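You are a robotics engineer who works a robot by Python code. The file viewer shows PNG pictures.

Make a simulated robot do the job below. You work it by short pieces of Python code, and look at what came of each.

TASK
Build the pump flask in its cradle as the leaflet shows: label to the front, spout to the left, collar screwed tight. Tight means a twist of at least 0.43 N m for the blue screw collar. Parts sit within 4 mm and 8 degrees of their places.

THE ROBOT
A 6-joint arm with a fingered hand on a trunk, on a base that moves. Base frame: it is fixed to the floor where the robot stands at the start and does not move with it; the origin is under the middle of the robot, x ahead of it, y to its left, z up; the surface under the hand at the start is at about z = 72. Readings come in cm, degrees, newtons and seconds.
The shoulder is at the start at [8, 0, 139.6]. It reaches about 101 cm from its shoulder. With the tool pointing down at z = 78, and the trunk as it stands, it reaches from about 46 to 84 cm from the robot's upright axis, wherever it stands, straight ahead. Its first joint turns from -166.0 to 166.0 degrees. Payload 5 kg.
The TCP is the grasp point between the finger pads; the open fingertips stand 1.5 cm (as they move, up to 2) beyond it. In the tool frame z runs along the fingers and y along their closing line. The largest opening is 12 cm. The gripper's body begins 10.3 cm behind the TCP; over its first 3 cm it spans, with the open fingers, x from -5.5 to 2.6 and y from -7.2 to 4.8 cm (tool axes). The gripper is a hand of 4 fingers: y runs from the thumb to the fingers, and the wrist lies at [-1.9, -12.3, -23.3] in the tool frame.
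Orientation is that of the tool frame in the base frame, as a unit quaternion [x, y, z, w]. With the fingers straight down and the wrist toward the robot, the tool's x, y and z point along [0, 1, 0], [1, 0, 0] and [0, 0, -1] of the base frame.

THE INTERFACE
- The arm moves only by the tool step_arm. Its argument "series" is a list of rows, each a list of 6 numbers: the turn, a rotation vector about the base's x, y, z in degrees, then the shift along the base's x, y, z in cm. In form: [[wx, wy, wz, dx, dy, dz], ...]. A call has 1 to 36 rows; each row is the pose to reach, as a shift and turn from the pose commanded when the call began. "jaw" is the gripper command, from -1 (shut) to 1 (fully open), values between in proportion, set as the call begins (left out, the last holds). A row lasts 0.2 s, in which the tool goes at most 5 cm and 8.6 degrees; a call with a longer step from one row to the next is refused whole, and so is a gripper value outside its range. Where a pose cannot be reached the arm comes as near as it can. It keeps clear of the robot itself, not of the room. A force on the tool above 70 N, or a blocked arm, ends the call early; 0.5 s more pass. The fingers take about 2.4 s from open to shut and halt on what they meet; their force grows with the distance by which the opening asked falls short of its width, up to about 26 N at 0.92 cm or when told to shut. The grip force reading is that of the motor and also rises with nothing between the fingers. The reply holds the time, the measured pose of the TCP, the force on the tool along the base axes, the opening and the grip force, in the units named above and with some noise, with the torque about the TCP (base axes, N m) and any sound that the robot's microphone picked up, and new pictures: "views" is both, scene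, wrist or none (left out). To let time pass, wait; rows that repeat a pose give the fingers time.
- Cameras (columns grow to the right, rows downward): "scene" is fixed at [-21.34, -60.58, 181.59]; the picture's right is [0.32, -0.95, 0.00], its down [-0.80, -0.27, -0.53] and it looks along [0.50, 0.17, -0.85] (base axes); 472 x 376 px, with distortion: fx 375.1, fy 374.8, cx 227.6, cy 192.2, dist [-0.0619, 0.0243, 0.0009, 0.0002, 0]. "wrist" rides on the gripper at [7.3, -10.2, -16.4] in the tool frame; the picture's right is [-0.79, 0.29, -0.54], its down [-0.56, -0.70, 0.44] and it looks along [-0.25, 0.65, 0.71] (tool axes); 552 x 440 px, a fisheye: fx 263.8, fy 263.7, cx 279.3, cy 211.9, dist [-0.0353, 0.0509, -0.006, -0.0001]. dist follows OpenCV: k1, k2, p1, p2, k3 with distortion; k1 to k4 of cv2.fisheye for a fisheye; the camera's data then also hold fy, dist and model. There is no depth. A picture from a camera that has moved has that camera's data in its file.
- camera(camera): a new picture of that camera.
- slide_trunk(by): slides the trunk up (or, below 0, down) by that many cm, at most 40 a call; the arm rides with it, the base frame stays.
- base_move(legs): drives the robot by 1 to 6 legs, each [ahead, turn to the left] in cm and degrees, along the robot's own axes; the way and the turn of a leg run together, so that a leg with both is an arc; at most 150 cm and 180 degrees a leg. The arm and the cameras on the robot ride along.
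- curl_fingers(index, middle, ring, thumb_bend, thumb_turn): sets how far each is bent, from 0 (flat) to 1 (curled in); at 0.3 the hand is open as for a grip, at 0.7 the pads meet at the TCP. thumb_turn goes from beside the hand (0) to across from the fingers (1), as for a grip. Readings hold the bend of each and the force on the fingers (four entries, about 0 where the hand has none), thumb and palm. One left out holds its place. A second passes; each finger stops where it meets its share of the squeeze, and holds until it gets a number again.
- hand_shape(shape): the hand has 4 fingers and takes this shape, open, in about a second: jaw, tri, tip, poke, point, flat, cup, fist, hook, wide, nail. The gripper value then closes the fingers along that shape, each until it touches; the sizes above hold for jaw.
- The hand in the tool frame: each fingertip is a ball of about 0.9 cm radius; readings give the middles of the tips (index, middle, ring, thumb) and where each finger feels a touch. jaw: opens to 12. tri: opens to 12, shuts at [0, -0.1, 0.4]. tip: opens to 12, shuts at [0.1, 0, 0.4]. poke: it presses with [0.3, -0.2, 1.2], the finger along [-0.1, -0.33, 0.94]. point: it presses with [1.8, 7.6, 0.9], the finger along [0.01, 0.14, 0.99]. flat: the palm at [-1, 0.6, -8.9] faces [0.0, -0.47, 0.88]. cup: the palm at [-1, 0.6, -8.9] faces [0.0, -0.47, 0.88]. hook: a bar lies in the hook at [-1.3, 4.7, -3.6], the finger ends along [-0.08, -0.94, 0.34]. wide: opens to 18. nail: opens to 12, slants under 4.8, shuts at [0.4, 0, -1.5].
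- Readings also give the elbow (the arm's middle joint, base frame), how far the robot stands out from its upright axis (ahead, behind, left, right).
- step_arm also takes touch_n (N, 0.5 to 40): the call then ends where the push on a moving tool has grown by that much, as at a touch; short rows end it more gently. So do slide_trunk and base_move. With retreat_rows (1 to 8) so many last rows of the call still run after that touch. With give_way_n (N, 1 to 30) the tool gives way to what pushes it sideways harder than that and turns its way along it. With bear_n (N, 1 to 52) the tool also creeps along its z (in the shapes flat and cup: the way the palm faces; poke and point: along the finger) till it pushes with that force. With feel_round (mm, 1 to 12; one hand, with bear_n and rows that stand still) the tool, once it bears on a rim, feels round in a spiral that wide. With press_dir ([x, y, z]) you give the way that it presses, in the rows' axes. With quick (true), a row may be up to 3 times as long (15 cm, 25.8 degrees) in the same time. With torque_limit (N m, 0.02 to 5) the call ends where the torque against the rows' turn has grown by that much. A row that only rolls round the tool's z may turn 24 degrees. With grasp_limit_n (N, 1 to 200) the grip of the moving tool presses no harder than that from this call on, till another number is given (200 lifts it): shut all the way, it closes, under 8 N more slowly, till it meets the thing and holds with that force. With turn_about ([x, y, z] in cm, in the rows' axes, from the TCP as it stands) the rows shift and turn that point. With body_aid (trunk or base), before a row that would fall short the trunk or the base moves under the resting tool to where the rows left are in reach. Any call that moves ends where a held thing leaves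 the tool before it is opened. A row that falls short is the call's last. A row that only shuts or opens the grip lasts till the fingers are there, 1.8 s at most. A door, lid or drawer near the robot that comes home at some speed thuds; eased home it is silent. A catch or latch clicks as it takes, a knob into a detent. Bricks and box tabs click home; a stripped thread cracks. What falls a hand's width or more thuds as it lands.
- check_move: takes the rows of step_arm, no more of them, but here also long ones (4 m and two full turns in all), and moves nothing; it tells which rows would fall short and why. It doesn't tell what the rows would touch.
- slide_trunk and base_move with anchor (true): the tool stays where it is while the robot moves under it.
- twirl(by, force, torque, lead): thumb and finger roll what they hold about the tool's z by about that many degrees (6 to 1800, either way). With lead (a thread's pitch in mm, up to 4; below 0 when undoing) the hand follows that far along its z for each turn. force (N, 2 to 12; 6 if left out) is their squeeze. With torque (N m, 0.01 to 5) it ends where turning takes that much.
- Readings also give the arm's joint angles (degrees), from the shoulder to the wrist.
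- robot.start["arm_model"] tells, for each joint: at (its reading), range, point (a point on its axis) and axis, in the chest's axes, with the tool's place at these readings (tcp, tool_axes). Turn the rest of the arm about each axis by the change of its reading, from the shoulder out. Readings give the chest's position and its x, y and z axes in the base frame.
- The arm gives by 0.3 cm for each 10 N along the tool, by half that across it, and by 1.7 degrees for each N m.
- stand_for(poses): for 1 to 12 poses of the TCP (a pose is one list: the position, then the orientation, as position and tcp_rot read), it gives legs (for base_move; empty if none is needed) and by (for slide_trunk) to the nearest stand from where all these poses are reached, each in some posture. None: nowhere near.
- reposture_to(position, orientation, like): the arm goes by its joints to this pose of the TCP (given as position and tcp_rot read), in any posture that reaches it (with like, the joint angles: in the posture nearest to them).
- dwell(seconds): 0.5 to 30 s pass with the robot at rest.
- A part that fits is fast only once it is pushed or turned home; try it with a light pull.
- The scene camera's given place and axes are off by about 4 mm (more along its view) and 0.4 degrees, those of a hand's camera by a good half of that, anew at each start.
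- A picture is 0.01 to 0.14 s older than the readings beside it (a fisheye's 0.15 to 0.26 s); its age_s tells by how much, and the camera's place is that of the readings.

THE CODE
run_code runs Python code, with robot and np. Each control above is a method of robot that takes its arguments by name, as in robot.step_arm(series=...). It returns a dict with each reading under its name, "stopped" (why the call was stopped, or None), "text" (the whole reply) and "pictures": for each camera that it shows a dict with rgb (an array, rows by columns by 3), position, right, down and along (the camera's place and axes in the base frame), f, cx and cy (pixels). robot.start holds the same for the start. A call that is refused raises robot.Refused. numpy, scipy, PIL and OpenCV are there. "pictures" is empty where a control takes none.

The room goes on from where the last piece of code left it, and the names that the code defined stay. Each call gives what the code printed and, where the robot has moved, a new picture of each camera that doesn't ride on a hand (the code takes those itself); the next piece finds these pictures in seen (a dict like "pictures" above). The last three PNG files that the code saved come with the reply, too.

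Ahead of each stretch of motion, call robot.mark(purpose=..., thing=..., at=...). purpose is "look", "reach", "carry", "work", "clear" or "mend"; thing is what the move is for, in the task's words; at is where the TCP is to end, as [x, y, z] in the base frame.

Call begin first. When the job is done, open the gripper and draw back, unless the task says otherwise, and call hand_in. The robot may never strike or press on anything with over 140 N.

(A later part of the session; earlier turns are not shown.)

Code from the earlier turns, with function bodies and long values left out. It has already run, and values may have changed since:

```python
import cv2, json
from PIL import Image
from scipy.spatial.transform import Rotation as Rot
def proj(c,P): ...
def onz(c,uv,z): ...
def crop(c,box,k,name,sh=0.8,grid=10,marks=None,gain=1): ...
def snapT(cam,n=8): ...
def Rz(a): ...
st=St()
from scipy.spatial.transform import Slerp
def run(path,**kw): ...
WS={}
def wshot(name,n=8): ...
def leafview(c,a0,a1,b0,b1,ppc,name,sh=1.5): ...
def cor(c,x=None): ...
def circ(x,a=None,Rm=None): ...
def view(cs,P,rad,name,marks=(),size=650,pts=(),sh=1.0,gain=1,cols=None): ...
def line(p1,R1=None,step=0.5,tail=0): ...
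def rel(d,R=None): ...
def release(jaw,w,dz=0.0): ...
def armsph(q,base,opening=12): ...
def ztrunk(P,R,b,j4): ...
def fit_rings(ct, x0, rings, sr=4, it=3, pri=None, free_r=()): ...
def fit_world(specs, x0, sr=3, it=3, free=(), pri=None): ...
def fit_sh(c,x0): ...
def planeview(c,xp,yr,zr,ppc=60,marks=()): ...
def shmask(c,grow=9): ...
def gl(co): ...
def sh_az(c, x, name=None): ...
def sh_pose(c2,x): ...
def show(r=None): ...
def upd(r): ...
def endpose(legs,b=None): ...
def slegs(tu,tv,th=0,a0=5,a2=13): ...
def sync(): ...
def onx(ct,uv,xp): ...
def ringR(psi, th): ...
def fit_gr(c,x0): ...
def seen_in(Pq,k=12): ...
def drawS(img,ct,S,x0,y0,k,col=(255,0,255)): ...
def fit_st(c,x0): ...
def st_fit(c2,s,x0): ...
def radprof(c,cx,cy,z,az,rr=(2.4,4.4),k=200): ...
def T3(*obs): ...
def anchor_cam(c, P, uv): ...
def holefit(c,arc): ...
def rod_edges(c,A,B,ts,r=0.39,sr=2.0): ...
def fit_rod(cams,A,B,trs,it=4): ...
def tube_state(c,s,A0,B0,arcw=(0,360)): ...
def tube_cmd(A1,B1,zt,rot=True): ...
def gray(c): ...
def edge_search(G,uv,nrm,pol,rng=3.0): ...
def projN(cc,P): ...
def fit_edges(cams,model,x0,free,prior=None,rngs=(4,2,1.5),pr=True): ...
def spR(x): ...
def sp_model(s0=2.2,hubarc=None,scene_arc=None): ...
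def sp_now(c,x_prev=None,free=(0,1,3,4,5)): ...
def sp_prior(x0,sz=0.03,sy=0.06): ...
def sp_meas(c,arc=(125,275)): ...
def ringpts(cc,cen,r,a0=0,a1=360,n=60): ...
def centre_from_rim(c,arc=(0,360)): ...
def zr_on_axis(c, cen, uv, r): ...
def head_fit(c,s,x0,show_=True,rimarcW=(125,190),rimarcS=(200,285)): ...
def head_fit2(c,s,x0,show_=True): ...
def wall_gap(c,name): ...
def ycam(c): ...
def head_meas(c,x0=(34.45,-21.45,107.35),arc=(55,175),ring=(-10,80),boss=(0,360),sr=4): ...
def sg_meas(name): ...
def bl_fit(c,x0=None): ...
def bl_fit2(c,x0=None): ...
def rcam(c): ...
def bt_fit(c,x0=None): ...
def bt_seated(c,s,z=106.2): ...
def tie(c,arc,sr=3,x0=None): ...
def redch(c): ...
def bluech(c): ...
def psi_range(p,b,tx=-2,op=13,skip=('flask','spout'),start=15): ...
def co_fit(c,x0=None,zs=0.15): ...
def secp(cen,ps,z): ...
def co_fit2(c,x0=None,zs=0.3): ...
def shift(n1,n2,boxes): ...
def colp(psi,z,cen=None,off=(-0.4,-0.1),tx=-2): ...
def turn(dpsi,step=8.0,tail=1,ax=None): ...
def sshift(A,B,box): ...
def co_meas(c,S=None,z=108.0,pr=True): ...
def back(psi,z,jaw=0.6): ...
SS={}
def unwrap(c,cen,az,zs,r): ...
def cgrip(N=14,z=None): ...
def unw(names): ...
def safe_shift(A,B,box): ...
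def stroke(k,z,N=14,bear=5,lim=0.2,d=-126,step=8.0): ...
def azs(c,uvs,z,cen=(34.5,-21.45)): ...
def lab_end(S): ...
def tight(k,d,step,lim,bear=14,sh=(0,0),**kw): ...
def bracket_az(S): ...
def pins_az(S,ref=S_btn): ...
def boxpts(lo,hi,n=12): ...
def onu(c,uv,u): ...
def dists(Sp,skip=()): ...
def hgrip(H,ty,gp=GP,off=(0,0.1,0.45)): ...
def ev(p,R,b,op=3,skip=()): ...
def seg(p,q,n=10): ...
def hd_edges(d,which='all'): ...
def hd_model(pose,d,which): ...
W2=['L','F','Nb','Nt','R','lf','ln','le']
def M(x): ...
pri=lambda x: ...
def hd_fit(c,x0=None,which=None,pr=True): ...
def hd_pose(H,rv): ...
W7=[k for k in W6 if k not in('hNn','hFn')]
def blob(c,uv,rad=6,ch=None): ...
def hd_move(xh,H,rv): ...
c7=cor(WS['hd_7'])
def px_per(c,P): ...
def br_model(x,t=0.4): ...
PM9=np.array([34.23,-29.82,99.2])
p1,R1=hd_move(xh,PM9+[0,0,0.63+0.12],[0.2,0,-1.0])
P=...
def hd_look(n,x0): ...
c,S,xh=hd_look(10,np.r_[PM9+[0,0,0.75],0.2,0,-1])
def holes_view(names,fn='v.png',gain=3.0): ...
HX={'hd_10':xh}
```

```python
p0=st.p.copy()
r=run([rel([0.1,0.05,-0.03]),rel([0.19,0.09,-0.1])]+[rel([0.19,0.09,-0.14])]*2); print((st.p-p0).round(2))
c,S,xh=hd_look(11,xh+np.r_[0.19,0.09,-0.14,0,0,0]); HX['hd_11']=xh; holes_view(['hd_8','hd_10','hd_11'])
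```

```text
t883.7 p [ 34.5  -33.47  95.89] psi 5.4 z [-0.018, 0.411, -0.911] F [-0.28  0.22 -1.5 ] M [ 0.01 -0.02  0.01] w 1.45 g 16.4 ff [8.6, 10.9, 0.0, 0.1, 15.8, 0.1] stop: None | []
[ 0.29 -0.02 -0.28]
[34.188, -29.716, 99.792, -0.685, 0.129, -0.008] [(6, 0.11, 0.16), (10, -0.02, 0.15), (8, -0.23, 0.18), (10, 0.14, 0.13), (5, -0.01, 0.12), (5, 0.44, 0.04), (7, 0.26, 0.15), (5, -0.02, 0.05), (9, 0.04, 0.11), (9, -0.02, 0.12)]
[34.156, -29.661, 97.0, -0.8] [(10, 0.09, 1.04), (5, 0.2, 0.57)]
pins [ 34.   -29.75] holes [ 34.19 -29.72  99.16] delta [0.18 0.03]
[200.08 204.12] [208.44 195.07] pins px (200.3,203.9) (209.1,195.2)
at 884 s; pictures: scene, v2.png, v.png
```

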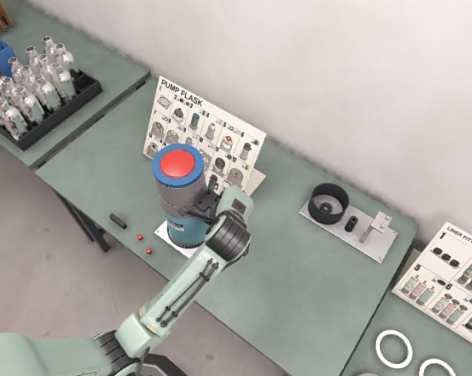

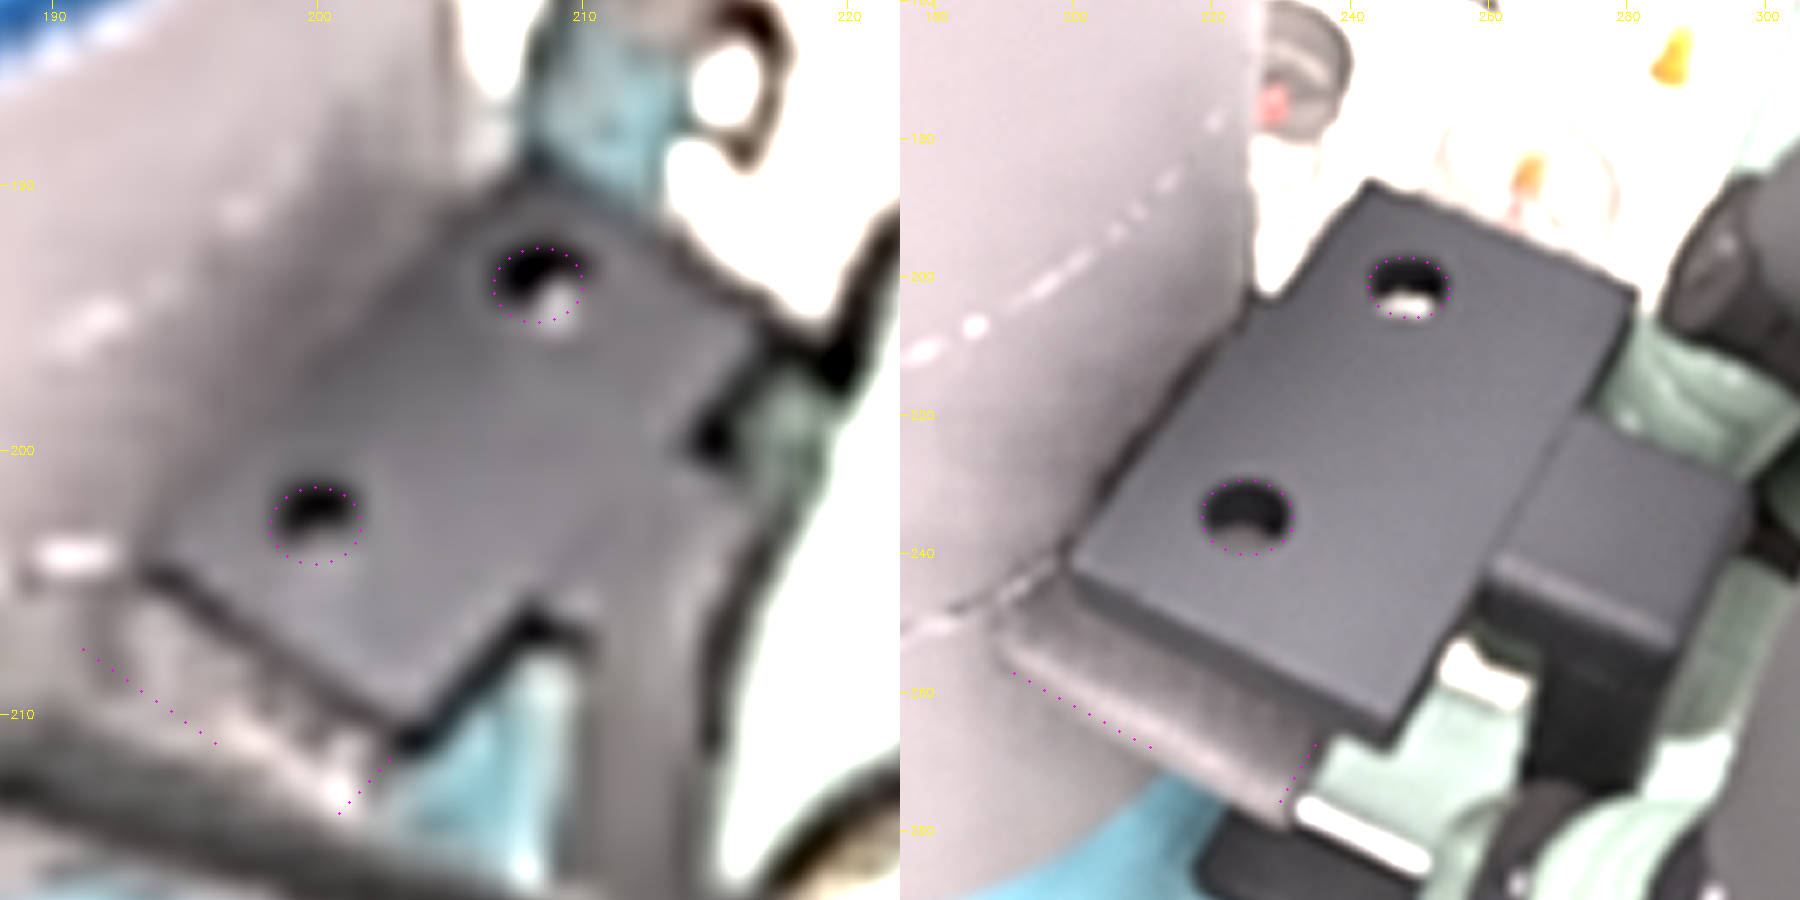

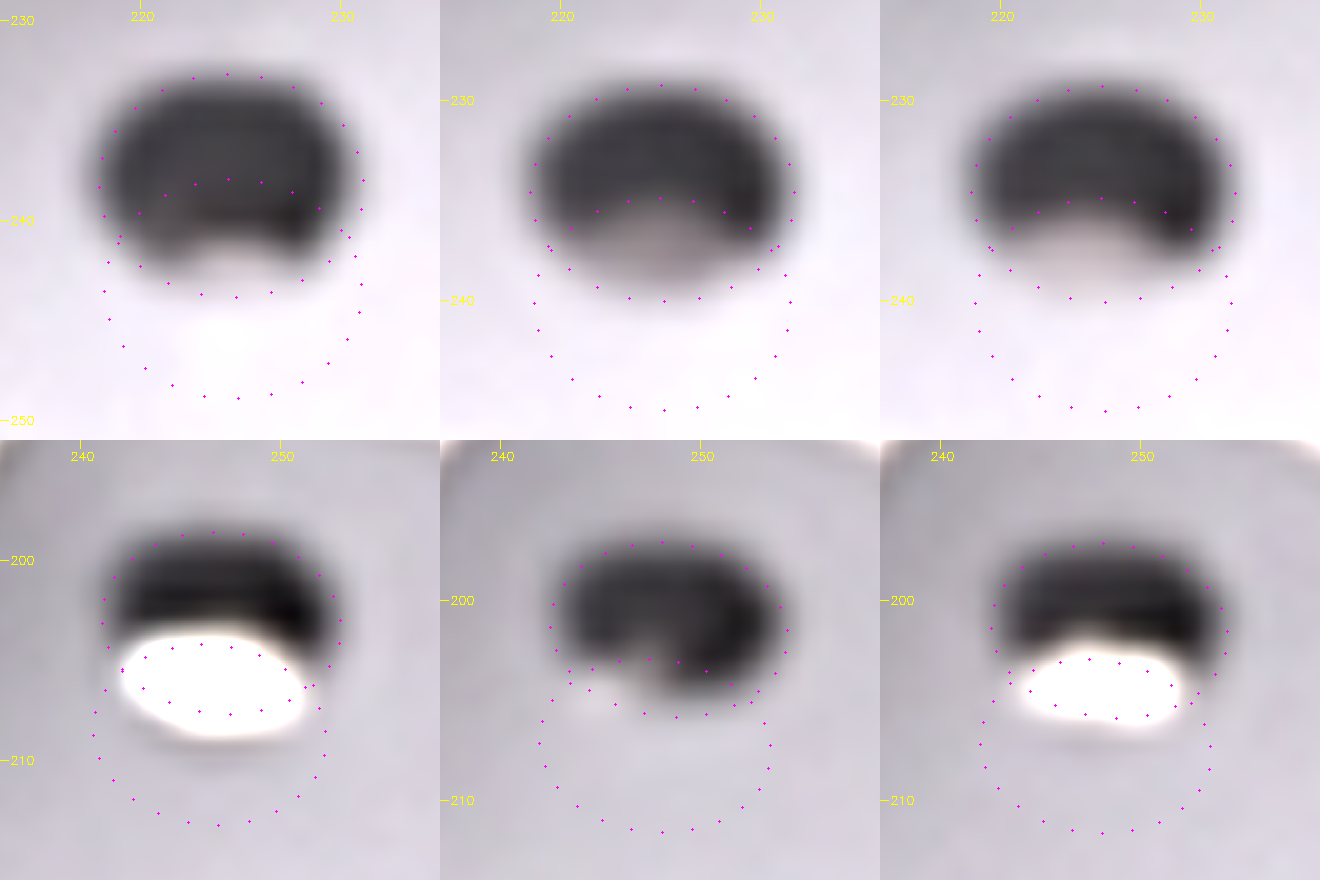

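```python
np.set_printoptions(linewidth=200)
for n in('hd_8','hd_10','hd_11'):
    G=gray(WS[n]); print(n); print(G[199:210,242:255].round(0).astype(int))
print(gray(WS['hd_11'])[231:243,218:232].round(0).astype(int)); print(WS['hd_11']['rgb'][204,248],WS['hd_11']['rgb'][190,262],WS['hd_10']['rgb'][204,250])
```

```text
hd_8
[[ 54  48  42  39  37  37  38  39  44  54  63  68  70]
 [ 45  34  27  24  23  22  22  23  28  40  53  64  69]
 [ 37  26  20  19  18  18  18  16  17  26  42  57  67]
 [ 34  23  19  18  19  20  19  15  13  17  32  52  66]
 [ 37  31  34  38  42  43  38  27  17  15  29  50  66]
 [ 50  64  83  94  99  98  86  64  41  28  36  54  67]
 [ 70 101 133 154 164 160 140 111  79  54  51  62  70]
 [ 78 112 149 180 198 197 175 145 111  78  64  68  71]
 [ 72  92 122 155 180 183 169 145 116  87  72  71  72]
 [ 68  71  83 104 123 128 121 109  94  79  71  72  72]
 [ 67  67  67  71  76  78  77  75  73  71  71  71  72]]
hd_10
[[57 47 35 27 23 22 21 21 20 21 28 41 55]
 [55 43 29 23 22 21 21 20 18 17 19 30 47]
 [57 44 30 23 22 23 22 20 18 16 15 25 44]
 [59 48 35 27 27 30 28 22 18 15 17 29 47]
 [62 55 48 43 41 41 35 26 20 19 26 39 55]
 [65 63 63 62 57 51 43 34 32 33 41 53 63]
 [66 67 69 70 66 60 55 51 50 52 57 63 68]
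 [67 68 70 70 69 66 65 64 65 65 67 69 70]
 [68 68 69 70 70 70 70 70 70 71 71 71 70]
 [68 69 70 70 71 71 71 71 71 71 71 71 71]
 [68 69 70 70 71 71 71 71 71 71 71 71 71]]
hd_11
[[ 56  47  35  27  23  22  21  20  20  21  28  42  56]
 [ 56  43  30  23  21  20  20  19  18  16  19  30  47]
 [ 56  43  30  23  24  28  27  21  18  15  15  25  44]
 [ 59  47  36  33  44  55  53  45  39  31  23  30  47]
 [ 62  56  55  63  80  95  96  93  89  72  49  42  55]
 [ 64  65  74  89 105 118 123 128 126 104  73  58  63]
 [ 66  69  77  89 100 108 113 120 122 104  78  67  68]
 [ 66  68  71  76  80  83  85  91  93  84  74  70  70]
 [ 67  68  69  69  69  69  71  73  74  73  71  71  71]
 [ 68  68  69  69  69  69  70  70  71  71  71  72  72]
 [ 68  69  69  70  70  70  70  71  71  71  72  72  72]]
[[67 59 49 38 32 28 25 25 25 26 31 39 53 66]
 [64 51 38 29 24 23 23 23 21 22 22 26 39 56]
 [60 45 31 25 23 23 23 23 22 21 20 21 29 47]
 [60 43 30 25 24 24 24 23 23 21 20 20 25 43]
 [62 46 32 27 27 28 30 28 26 23 19 19 25 44]
 [67 53 41 37 39 41 43 41 38 31 23 21 30 50]
 [72 64 54 51 54 56 57 55 52 45 36 33 42 60]
 [77 73 67 64 64 65 65 64 61 58 54 54 60 71]
 [79 78 75 73 71 70 71 71 69 68 69 71 74 80]
 [80 80 80 79 77 76 76 77 77 77 79 81 82 83]
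 [81 81 81 82 81 81 81 82 82 83 84 85 85 84]
 [82 82 82 82 83 83 83 83 84 84 85 86 85 85]]
[127.56 122.22 119.56] [175.67 146.22 141.22] [32.11 30.89 32.  ]
at 884 s; pictures: none, as the robot has not moved
```

```python
p0=st.p.copy()
r=run(line(st.cp+[0,0.03,-2.5],step=0.1),touch_n=2.5); print((st.p-p0).round(2),st.r.get('sound'))
if r['stopped']: sync()
c=wshot('hd_12',10); S=SS[57]=snapT('scene',16)
xh=hd_fit(c,x0=xh+np.r_[st.p-p0,0,0,0],which=W7); HX['hd_12']=xh
view([S,c],xh[:3]+[0,-0.5,-0.7],5,'v.png',size=900,gain=1.6)
```

```text
t884.9 p [ 34.44 -33.45  95.79] psi 5.4 z [-0.019, 0.414, -0.91] F [0.95 0.63 0.  ] M [ 0.03  0.01 -0.06] w 1.45 g 16.2 ff [9.7, 11.2, 0.0, 0.1, 15.9, 0.1] stop: stopped in row 4: the force on the tool changed by as much as was asked; the commanded pose now lies on the row's line, as far along as the tool got | []
[-0.06  0.01 -0.1 ] None
[34.27, -29.708, 99.729, -0.274, 0.054, -0.159] [(6, 0.13, 0.12), (10, -0.04, 0.16), (8, -0.25, 0.16), (10, 0.19, 0.04), (5, 0.04, 0.12), (5, 0.44, 0.03), (7, 0.22, 0.09), (5, -0.02, 0.12), (9, 0.16, 0.13), (9, -0.08, 0.2)]
at 885 s; pictures: scene, v.png
```

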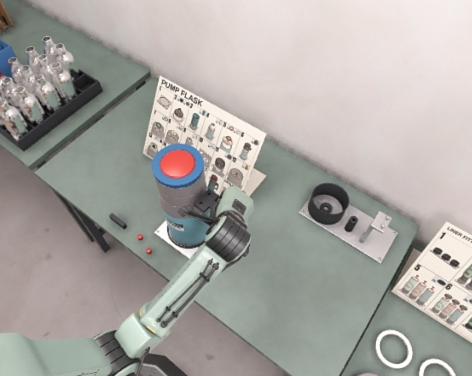

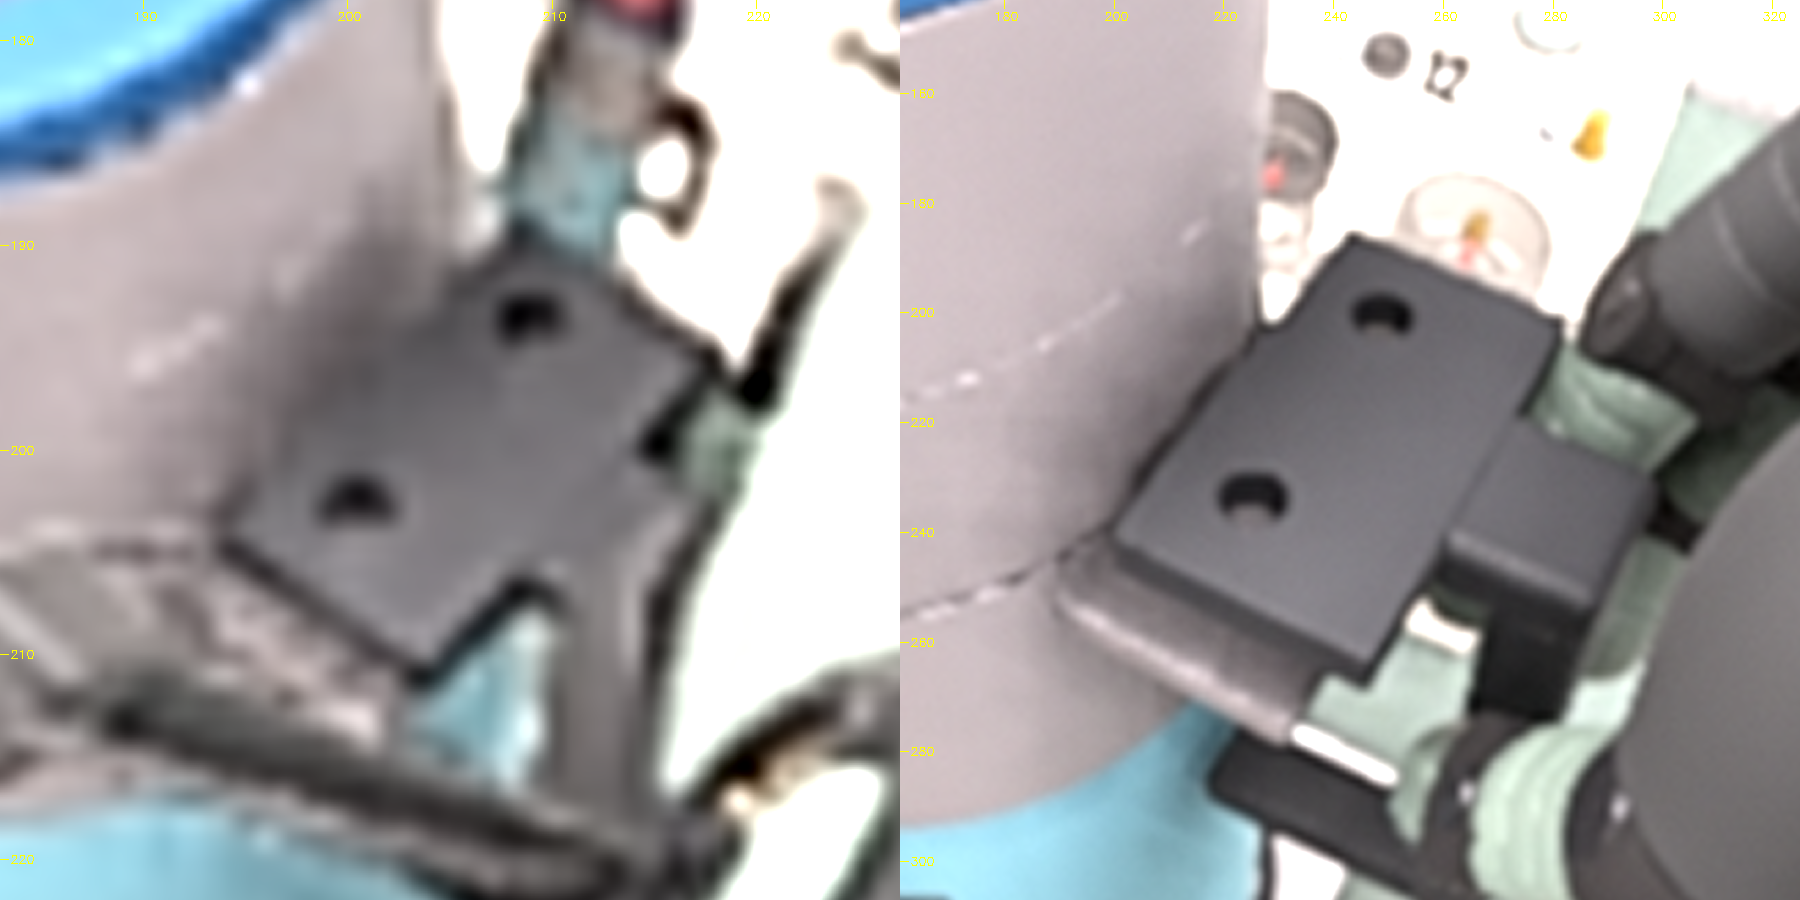

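```python
c=wshot('hd_12',24); holes_view(['hd_11','hd_12'],gain=3.0)
G=gray(c); print(G[196:209,241:257].round(0).astype(int)); print(G[228:243,217:233].round(0).astype(int))
S=SS[57]=snapT('scene',40); Rm=Rot.from_rotvec(np.radians(xh[3:])).as_matrix()
mk=np.vstack([circ(np.r_[onz(cor(S),np.array(uv),99.1),0.34],np.arange(0,360,20)) for uv in[(200.3,203.9),(209.1,195.2)]])
view([SS[52],S],np.array([34.4,-29.8,99.3]),2.4,'v2.png',size=800,gain=1.8,marks=mk)
```

```text
[[57 58 59 58 55 53 51 50 50 52 56 60 64 66 66 66]
 [58 58 57 52 46 40 37 35 35 38 42 49 56 62 65 66]
 [58 57 52 43 34 28 25 24 24 25 28 33 43 55 63 66]
 [59 57 48 35 25 21 20 20 20 19 18 20 29 44 58 64]
 [60 57 46 32 22 19 19 20 19 18 16 15 21 37 54 63]
 [61 58 48 34 25 23 24 24 24 21 17 15 19 35 53 62]
 [61 60 53 42 34 36 39 40 38 33 24 19 23 39 55 64]
 [62 62 59 52 47 51 55 56 54 48 39 33 36 48 60 66]
 [63 63 63 60 58 60 62 62 61 59 55 51 52 59 65 67]
 [63 64 64 64 64 64 65 65 65 65 65 63 63 65 67 68]
 [64 64 65 66 66 66 67 67 67 68 68 68 68 68 68 68]
 [64 65 65 66 67 67 68 69 68 69 69 69 69 69 69 69]
 [65 65 66 67 68 68 68 69 69 69 69 69 70 69 69 69]]
[[66 66 67 67 66 65 65 64 64 65 66 68 70 72 74 75]
 [67 67 66 63 59 54 51 50 50 50 52 54 60 67 73 75]
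 [68 67 62 55 46 39 34 33 33 33 33 36 43 55 67 74]
 [69 65 57 45 34 27 24 23 23 23 23 24 29 40 56 69]
 [69 63 51 36 27 23 22 22 22 22 21 21 22 29 45 63]
 [69 62 48 32 24 23 22 23 23 23 22 21 20 23 38 59]
 [70 63 48 33 26 27 28 30 31 30 27 24 20 22 37 58]
 [72 66 53 38 34 39 45 47 48 46 41 32 24 24 40 61]
 [73 70 61 49 47 55 62 65 65 63 57 46 35 35 50 67]
 [75 74 70 63 60 65 71 73 73 71 67 59 51 52 64 74]
 [76 77 75 72 70 71 75 76 76 75 73 69 65 68 75 80]
 [77 77 77 76 75 76 78 79 78 77 76 76 76 78 80 82]
 [78 78 78 78 78 79 80 81 80 80 80 80 81 82 82 82]
 [78 78 79 79 79 80 81 82 82 82 82 82 83 83 83 83]
 [80 80 79 80 80 81 82 82 83 83 83 83 84 84 84 84]]
at 885 s; pictures: v.png, v2.png
```

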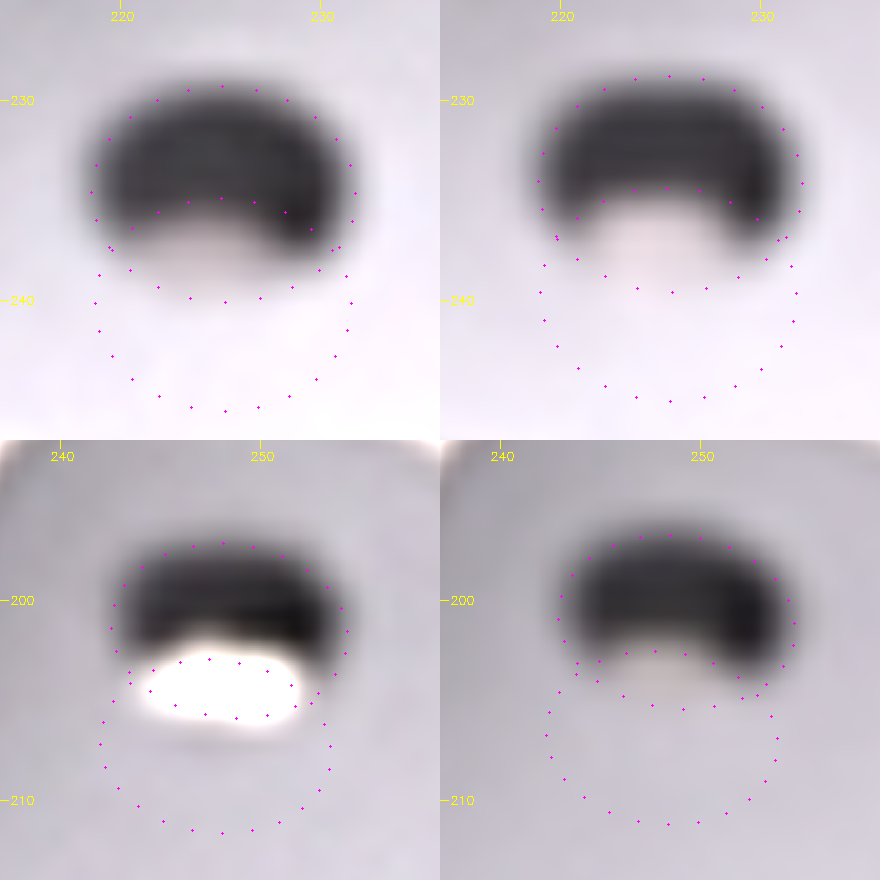

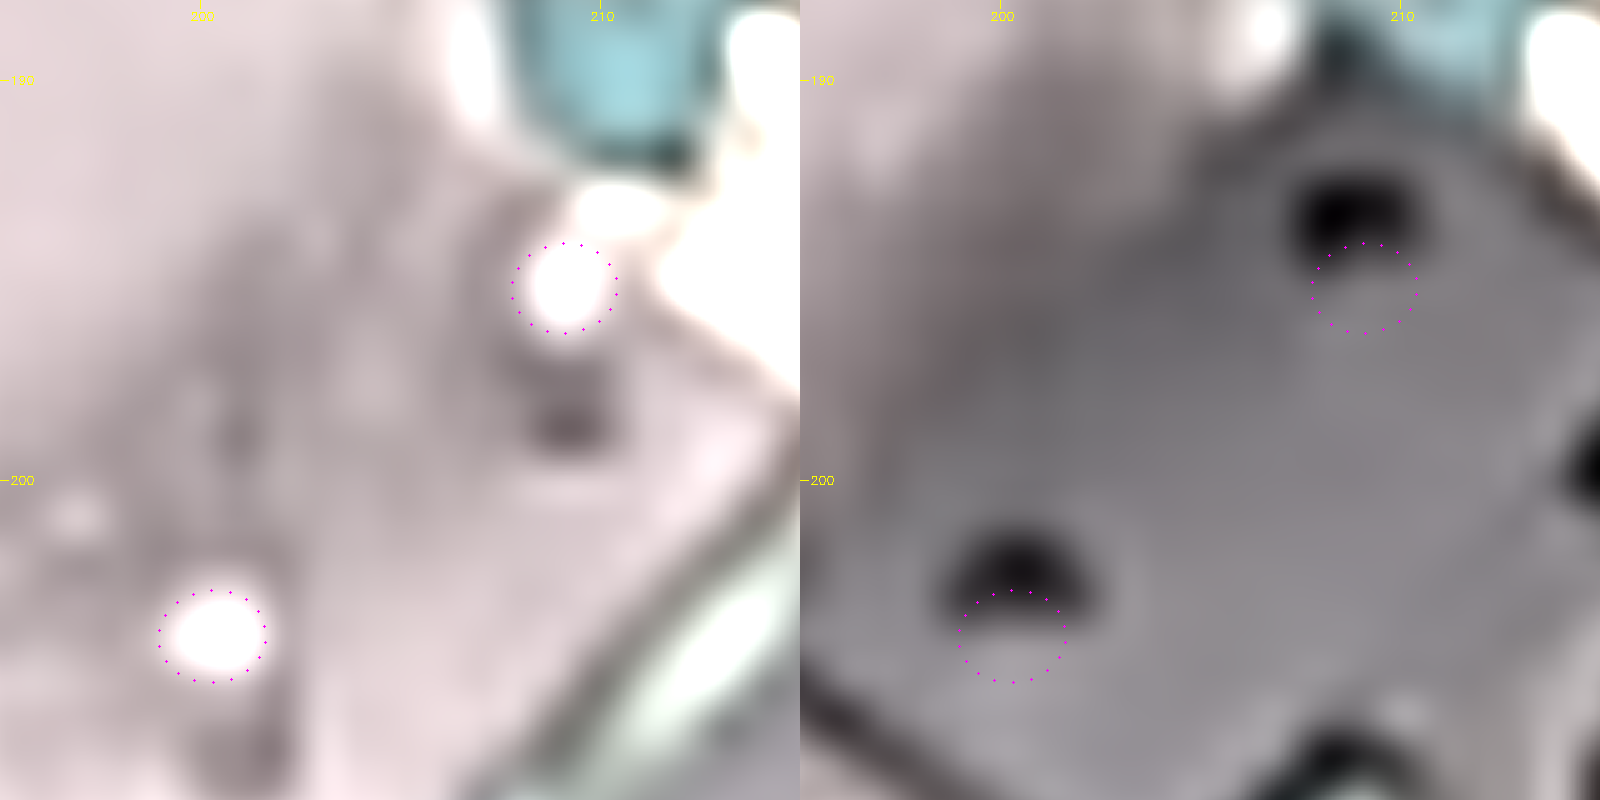

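```python
p0=st.p.copy(); sync()
P=[rel([0.05+0.07*np.cos(t),0.07+0.07*np.sin(t),0]) for t in np.radians(np.arange(230,230+361,45))]+[rel([0.05,0.07,0])]*3
r=run(P,bear_n=3,press_dir=[0,0,-1]); print((st.p-p0).round(2),st.r.get('sound'),st.r.get('mean force'))
c=wshot('hd_13',12); S=SS[58]=snapT('scene',16)
xh=hd_fit(c,x0=xh+np.r_[st.p-p0,0,0,0],which=W7); HX['hd_13']=xh
view([S,c],xh[:3]+[0,-0.5,-0.7],5,'v.png',size=900,gain=1.6)
```

```text
t887.7 p [ 34.58 -33.29  95.01] psi 5.4 z [-0.019, 0.414, -0.91] F [ 0.82  0.06 -0.6 ] M [ 0.01 -0.02  0.01] w 1.45 g 16.2 ff [10.1, 10.9, 0.1, 0.1, 15.5, 0.0] stop: None | []
[ 0.14  0.16 -0.78] None [0.35, -0.96, -0.18]
[34.242, -29.697, 98.906, -1.266, -0.137, -1.04] [(16, 0.07, 1.08), (10, -0.03, 0.16), (10, -0.22, 0.25), (9, 0.18, 0.18), 0, (7, 0.3, 0.22), (7, 0.33, 0.15), (5, -0.05, 0.1), 0, 0]
at 888 s; pictures: scene, v.png
```

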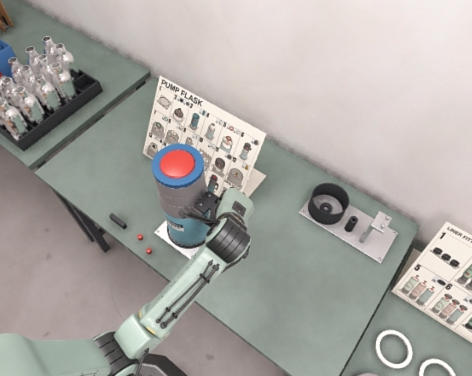

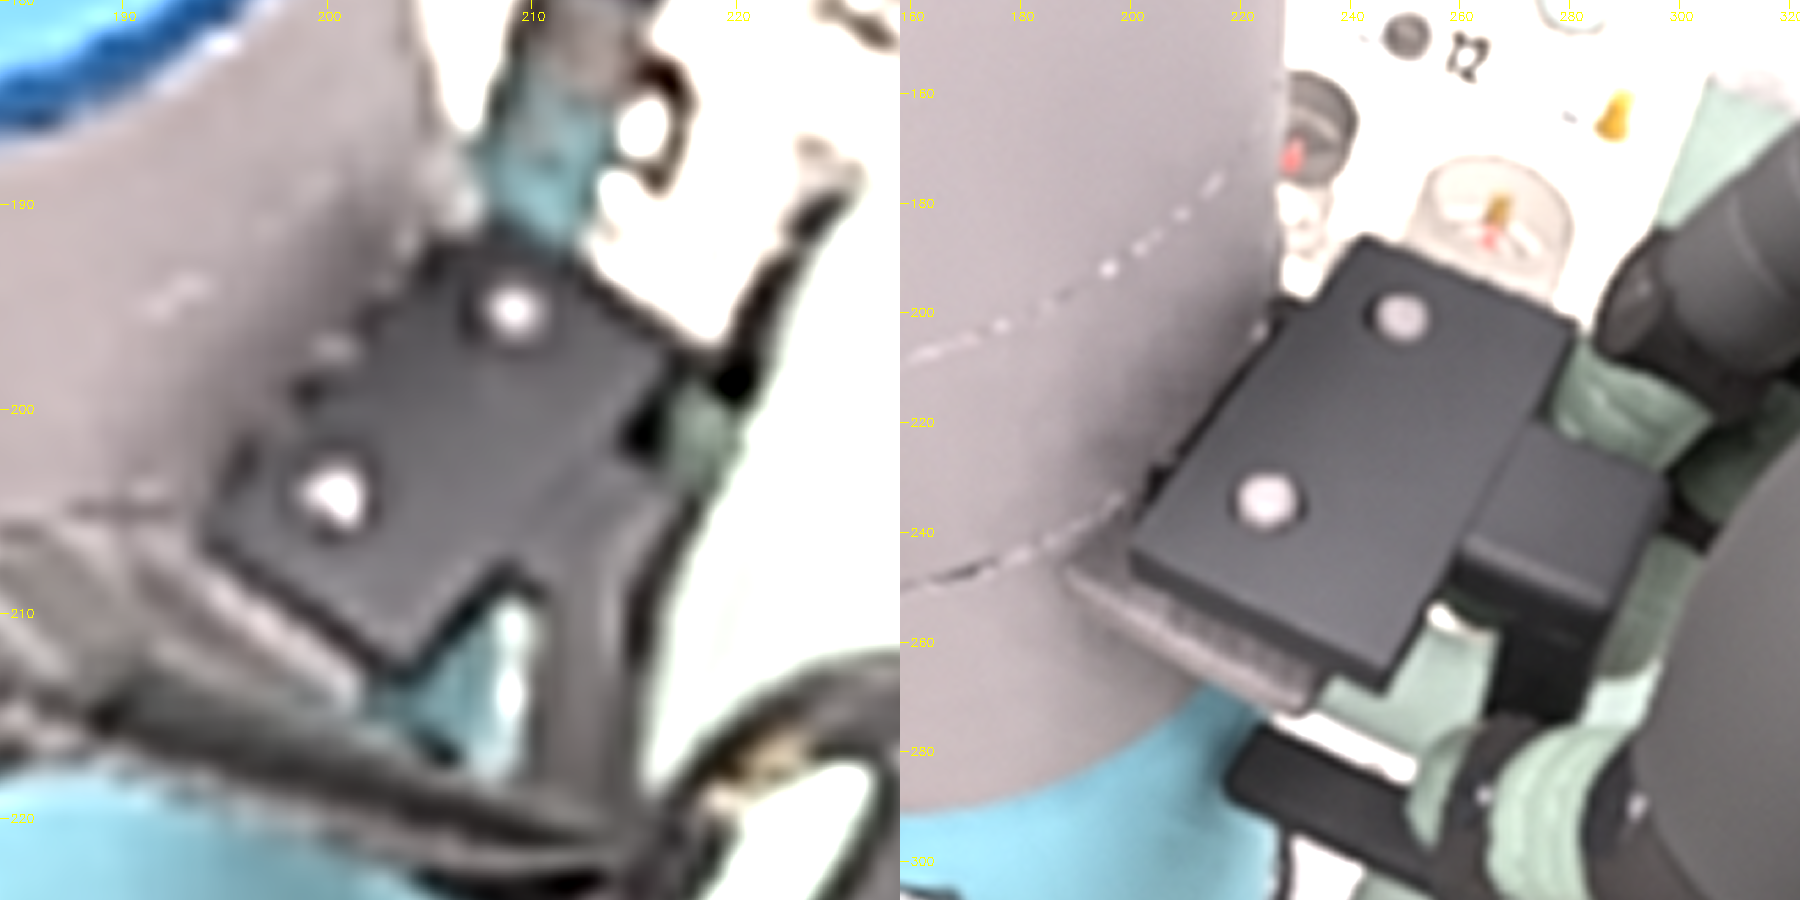

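```python
p0=st.p.copy()
r=run(line(st.cp+[-0.02,-0.02,-2.0],step=0.15),touch_n=4); print((st.p-p0).round(2),st.r.get('sound'))
if r['stopped']: sync()
c=wshot('hd_14',12); S=SS[59]=snapT('scene',16)
xh=hd_fit(c,x0=xh+np.r_[st.p-p0,0,0,0],which=W2); HX['hd_14']=xh
view([S,c],xh[:3]+[0,-0.5,-0.7],5,'v.png',size=900,gain=1.6)
```

```text
t890.1 p [ 34.37 -33.34  94.04] psi 5.3 z [-0.02, 0.415, -0.91] F [0.25 0.19 1.4 ] M [ 0.08  0.02 -0.05] w 1.49 g 16.0 ff [11.5, 10.9, 0.0, 0.0, 15.6, 0.1] stop: stopped in row 9: the force on the tool changed by as much as was asked; the commanded pose now lies on the row's line, as far along as the tool got | []
[-0.21 -0.05 -0.97] None
[34.204, -29.819, 97.931, 0.177, -0.006, 0.445] [(12, -0.09, 0.19), (9, 0.09, 0.31), (10, 0.04, 0.18), (10, -0.01, 0.08), (5, -0.16, 0.05), (7, 0.16, 0.1), (7, 0.25, 0.43), (5, -0.0, 0.1)]
at 890 s; pictures: scene, v.png
```

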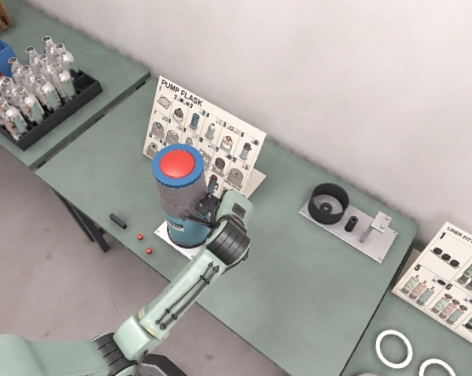

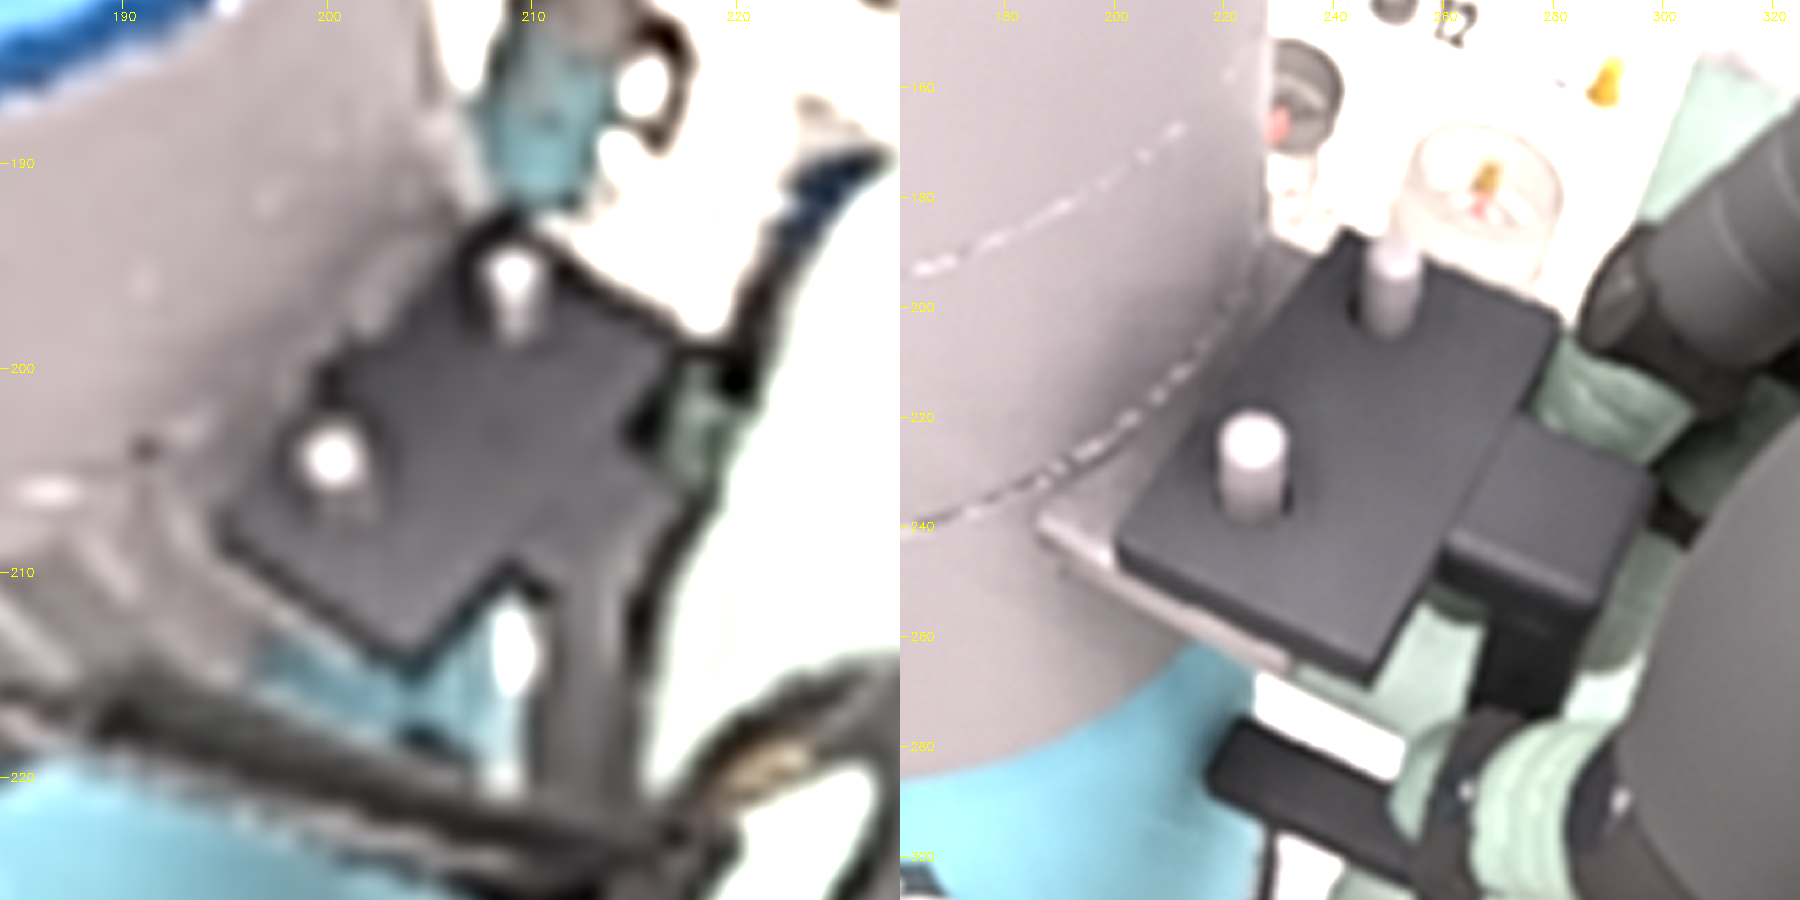

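```python
L=[]
for n,c_ in WS.items():
    try:
        cc=cor(c_); P_=np.array([21,-13.8,72.7]); d=P_-cc['position']; uv=proj(cc,P_); ang=np.degrees(np.arccos(d@cc['along']/np.linalg.norm(d)))
        if 15<uv[0]<535 and 15<uv[1]<425 and ang<58:
            ok=[]
            for Q_ in([22,-11,72.7],[20,-16.6,72.7]):
                u_=proj(cc,np.array(Q_)).astype(int); pa=c_['rgb'][max(0,u_[1]-4):u_[1]+5,max(0,u_[0]-4):u_[0]+5].astype(float); ok.append(int((pa[...,0]-pa[...,1]).max()>50))
            L.append((round(float(np.linalg.norm(d)),1),n,cc['position'].round(0).tolist(),uv.round(0).tolist(),ok))
    except Exception as e: pass
L.sort()
for l in [l for l in L if sum(l[4])][:14]: print(l)
o=leafview(WS['L1'],0.3,0.62,0.0,0.32,60,'v2.png')
```

```text
(17.5, 'pad_set', [22.0, -17.0, 90.0], [64.0, 316.0], [1, 1])
(18.1, 'pad_p2', [22.0, -17.0, 90.0], [65.0, 319.0], [1, 1])
(21.3, 'pad_p', [23.0, -17.0, 94.0], [68.0, 318.0], [1, 1])
(22.7, 'plate_cr', [26.0, -11.0, 95.0], [133.0, 414.0], [1, 1])
(23.3, 'pad_done', [22.0, -17.0, 96.0], [75.0, 322.0], [1, 1])
(27.5, 'sp_1', [11.0, 3.0, 92.0], [331.0, 323.0], [0, 1])
(27.8, 'sp_2', [11.0, 3.0, 92.0], [334.0, 326.0], [0, 1])
(27.9, 'plate_done', [25.0, -11.0, 100.0], [131.0, 391.0], [1, 1])
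(31.1, 'sp_0', [11.0, 3.0, 97.0], [305.0, 330.0], [0, 1])
(32.8, 'bt_1', [17.0, -41.0, 91.0], [58.0, 61.0], [1, 1])
(34.2, 'bt_2', [17.0, -41.0, 93.0], [59.0, 80.0], [1, 1])
(35.2, 'bt_0', [17.0, -41.0, 94.0], [60.0, 86.0], [1, 1])
(36.8, 'jk_p3', [29.0, -10.0, 108.0], [158.0, 409.0], [1, 1])
(37.5, 'wr_p3', [25.0, -12.0, 110.0], [120.0, 382.0], [1, 1])
at 890 s; pictures: v2.png
```

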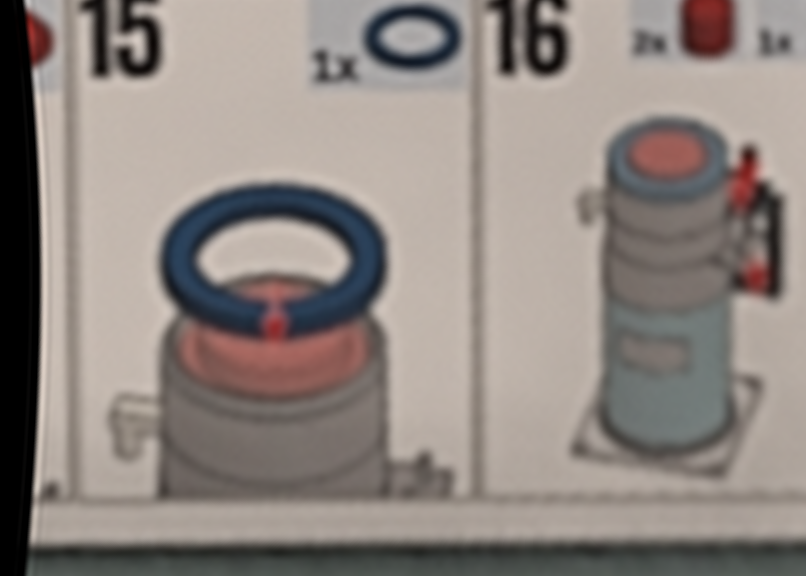

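```python
view([WS['pad_set'],WS['plate_cr'],WS['sp_1'],WS['bt_1'],WS['hd_7'],SS[52]],np.array([20,-16.6,72.7]),2.0,'v.png',size=560,cols=3,gain=1.1)
view([WS['pad_set'],WS['plate_cr'],WS['sp_1'],WS['bt_1'],WS['hd_7'],SS[52]],np.array([22,-11,72.7]),2.0,'v2.png',size=560,cols=3,gain=1.1)
```

```text
at 890 s; pictures: v.png, v2.png
```

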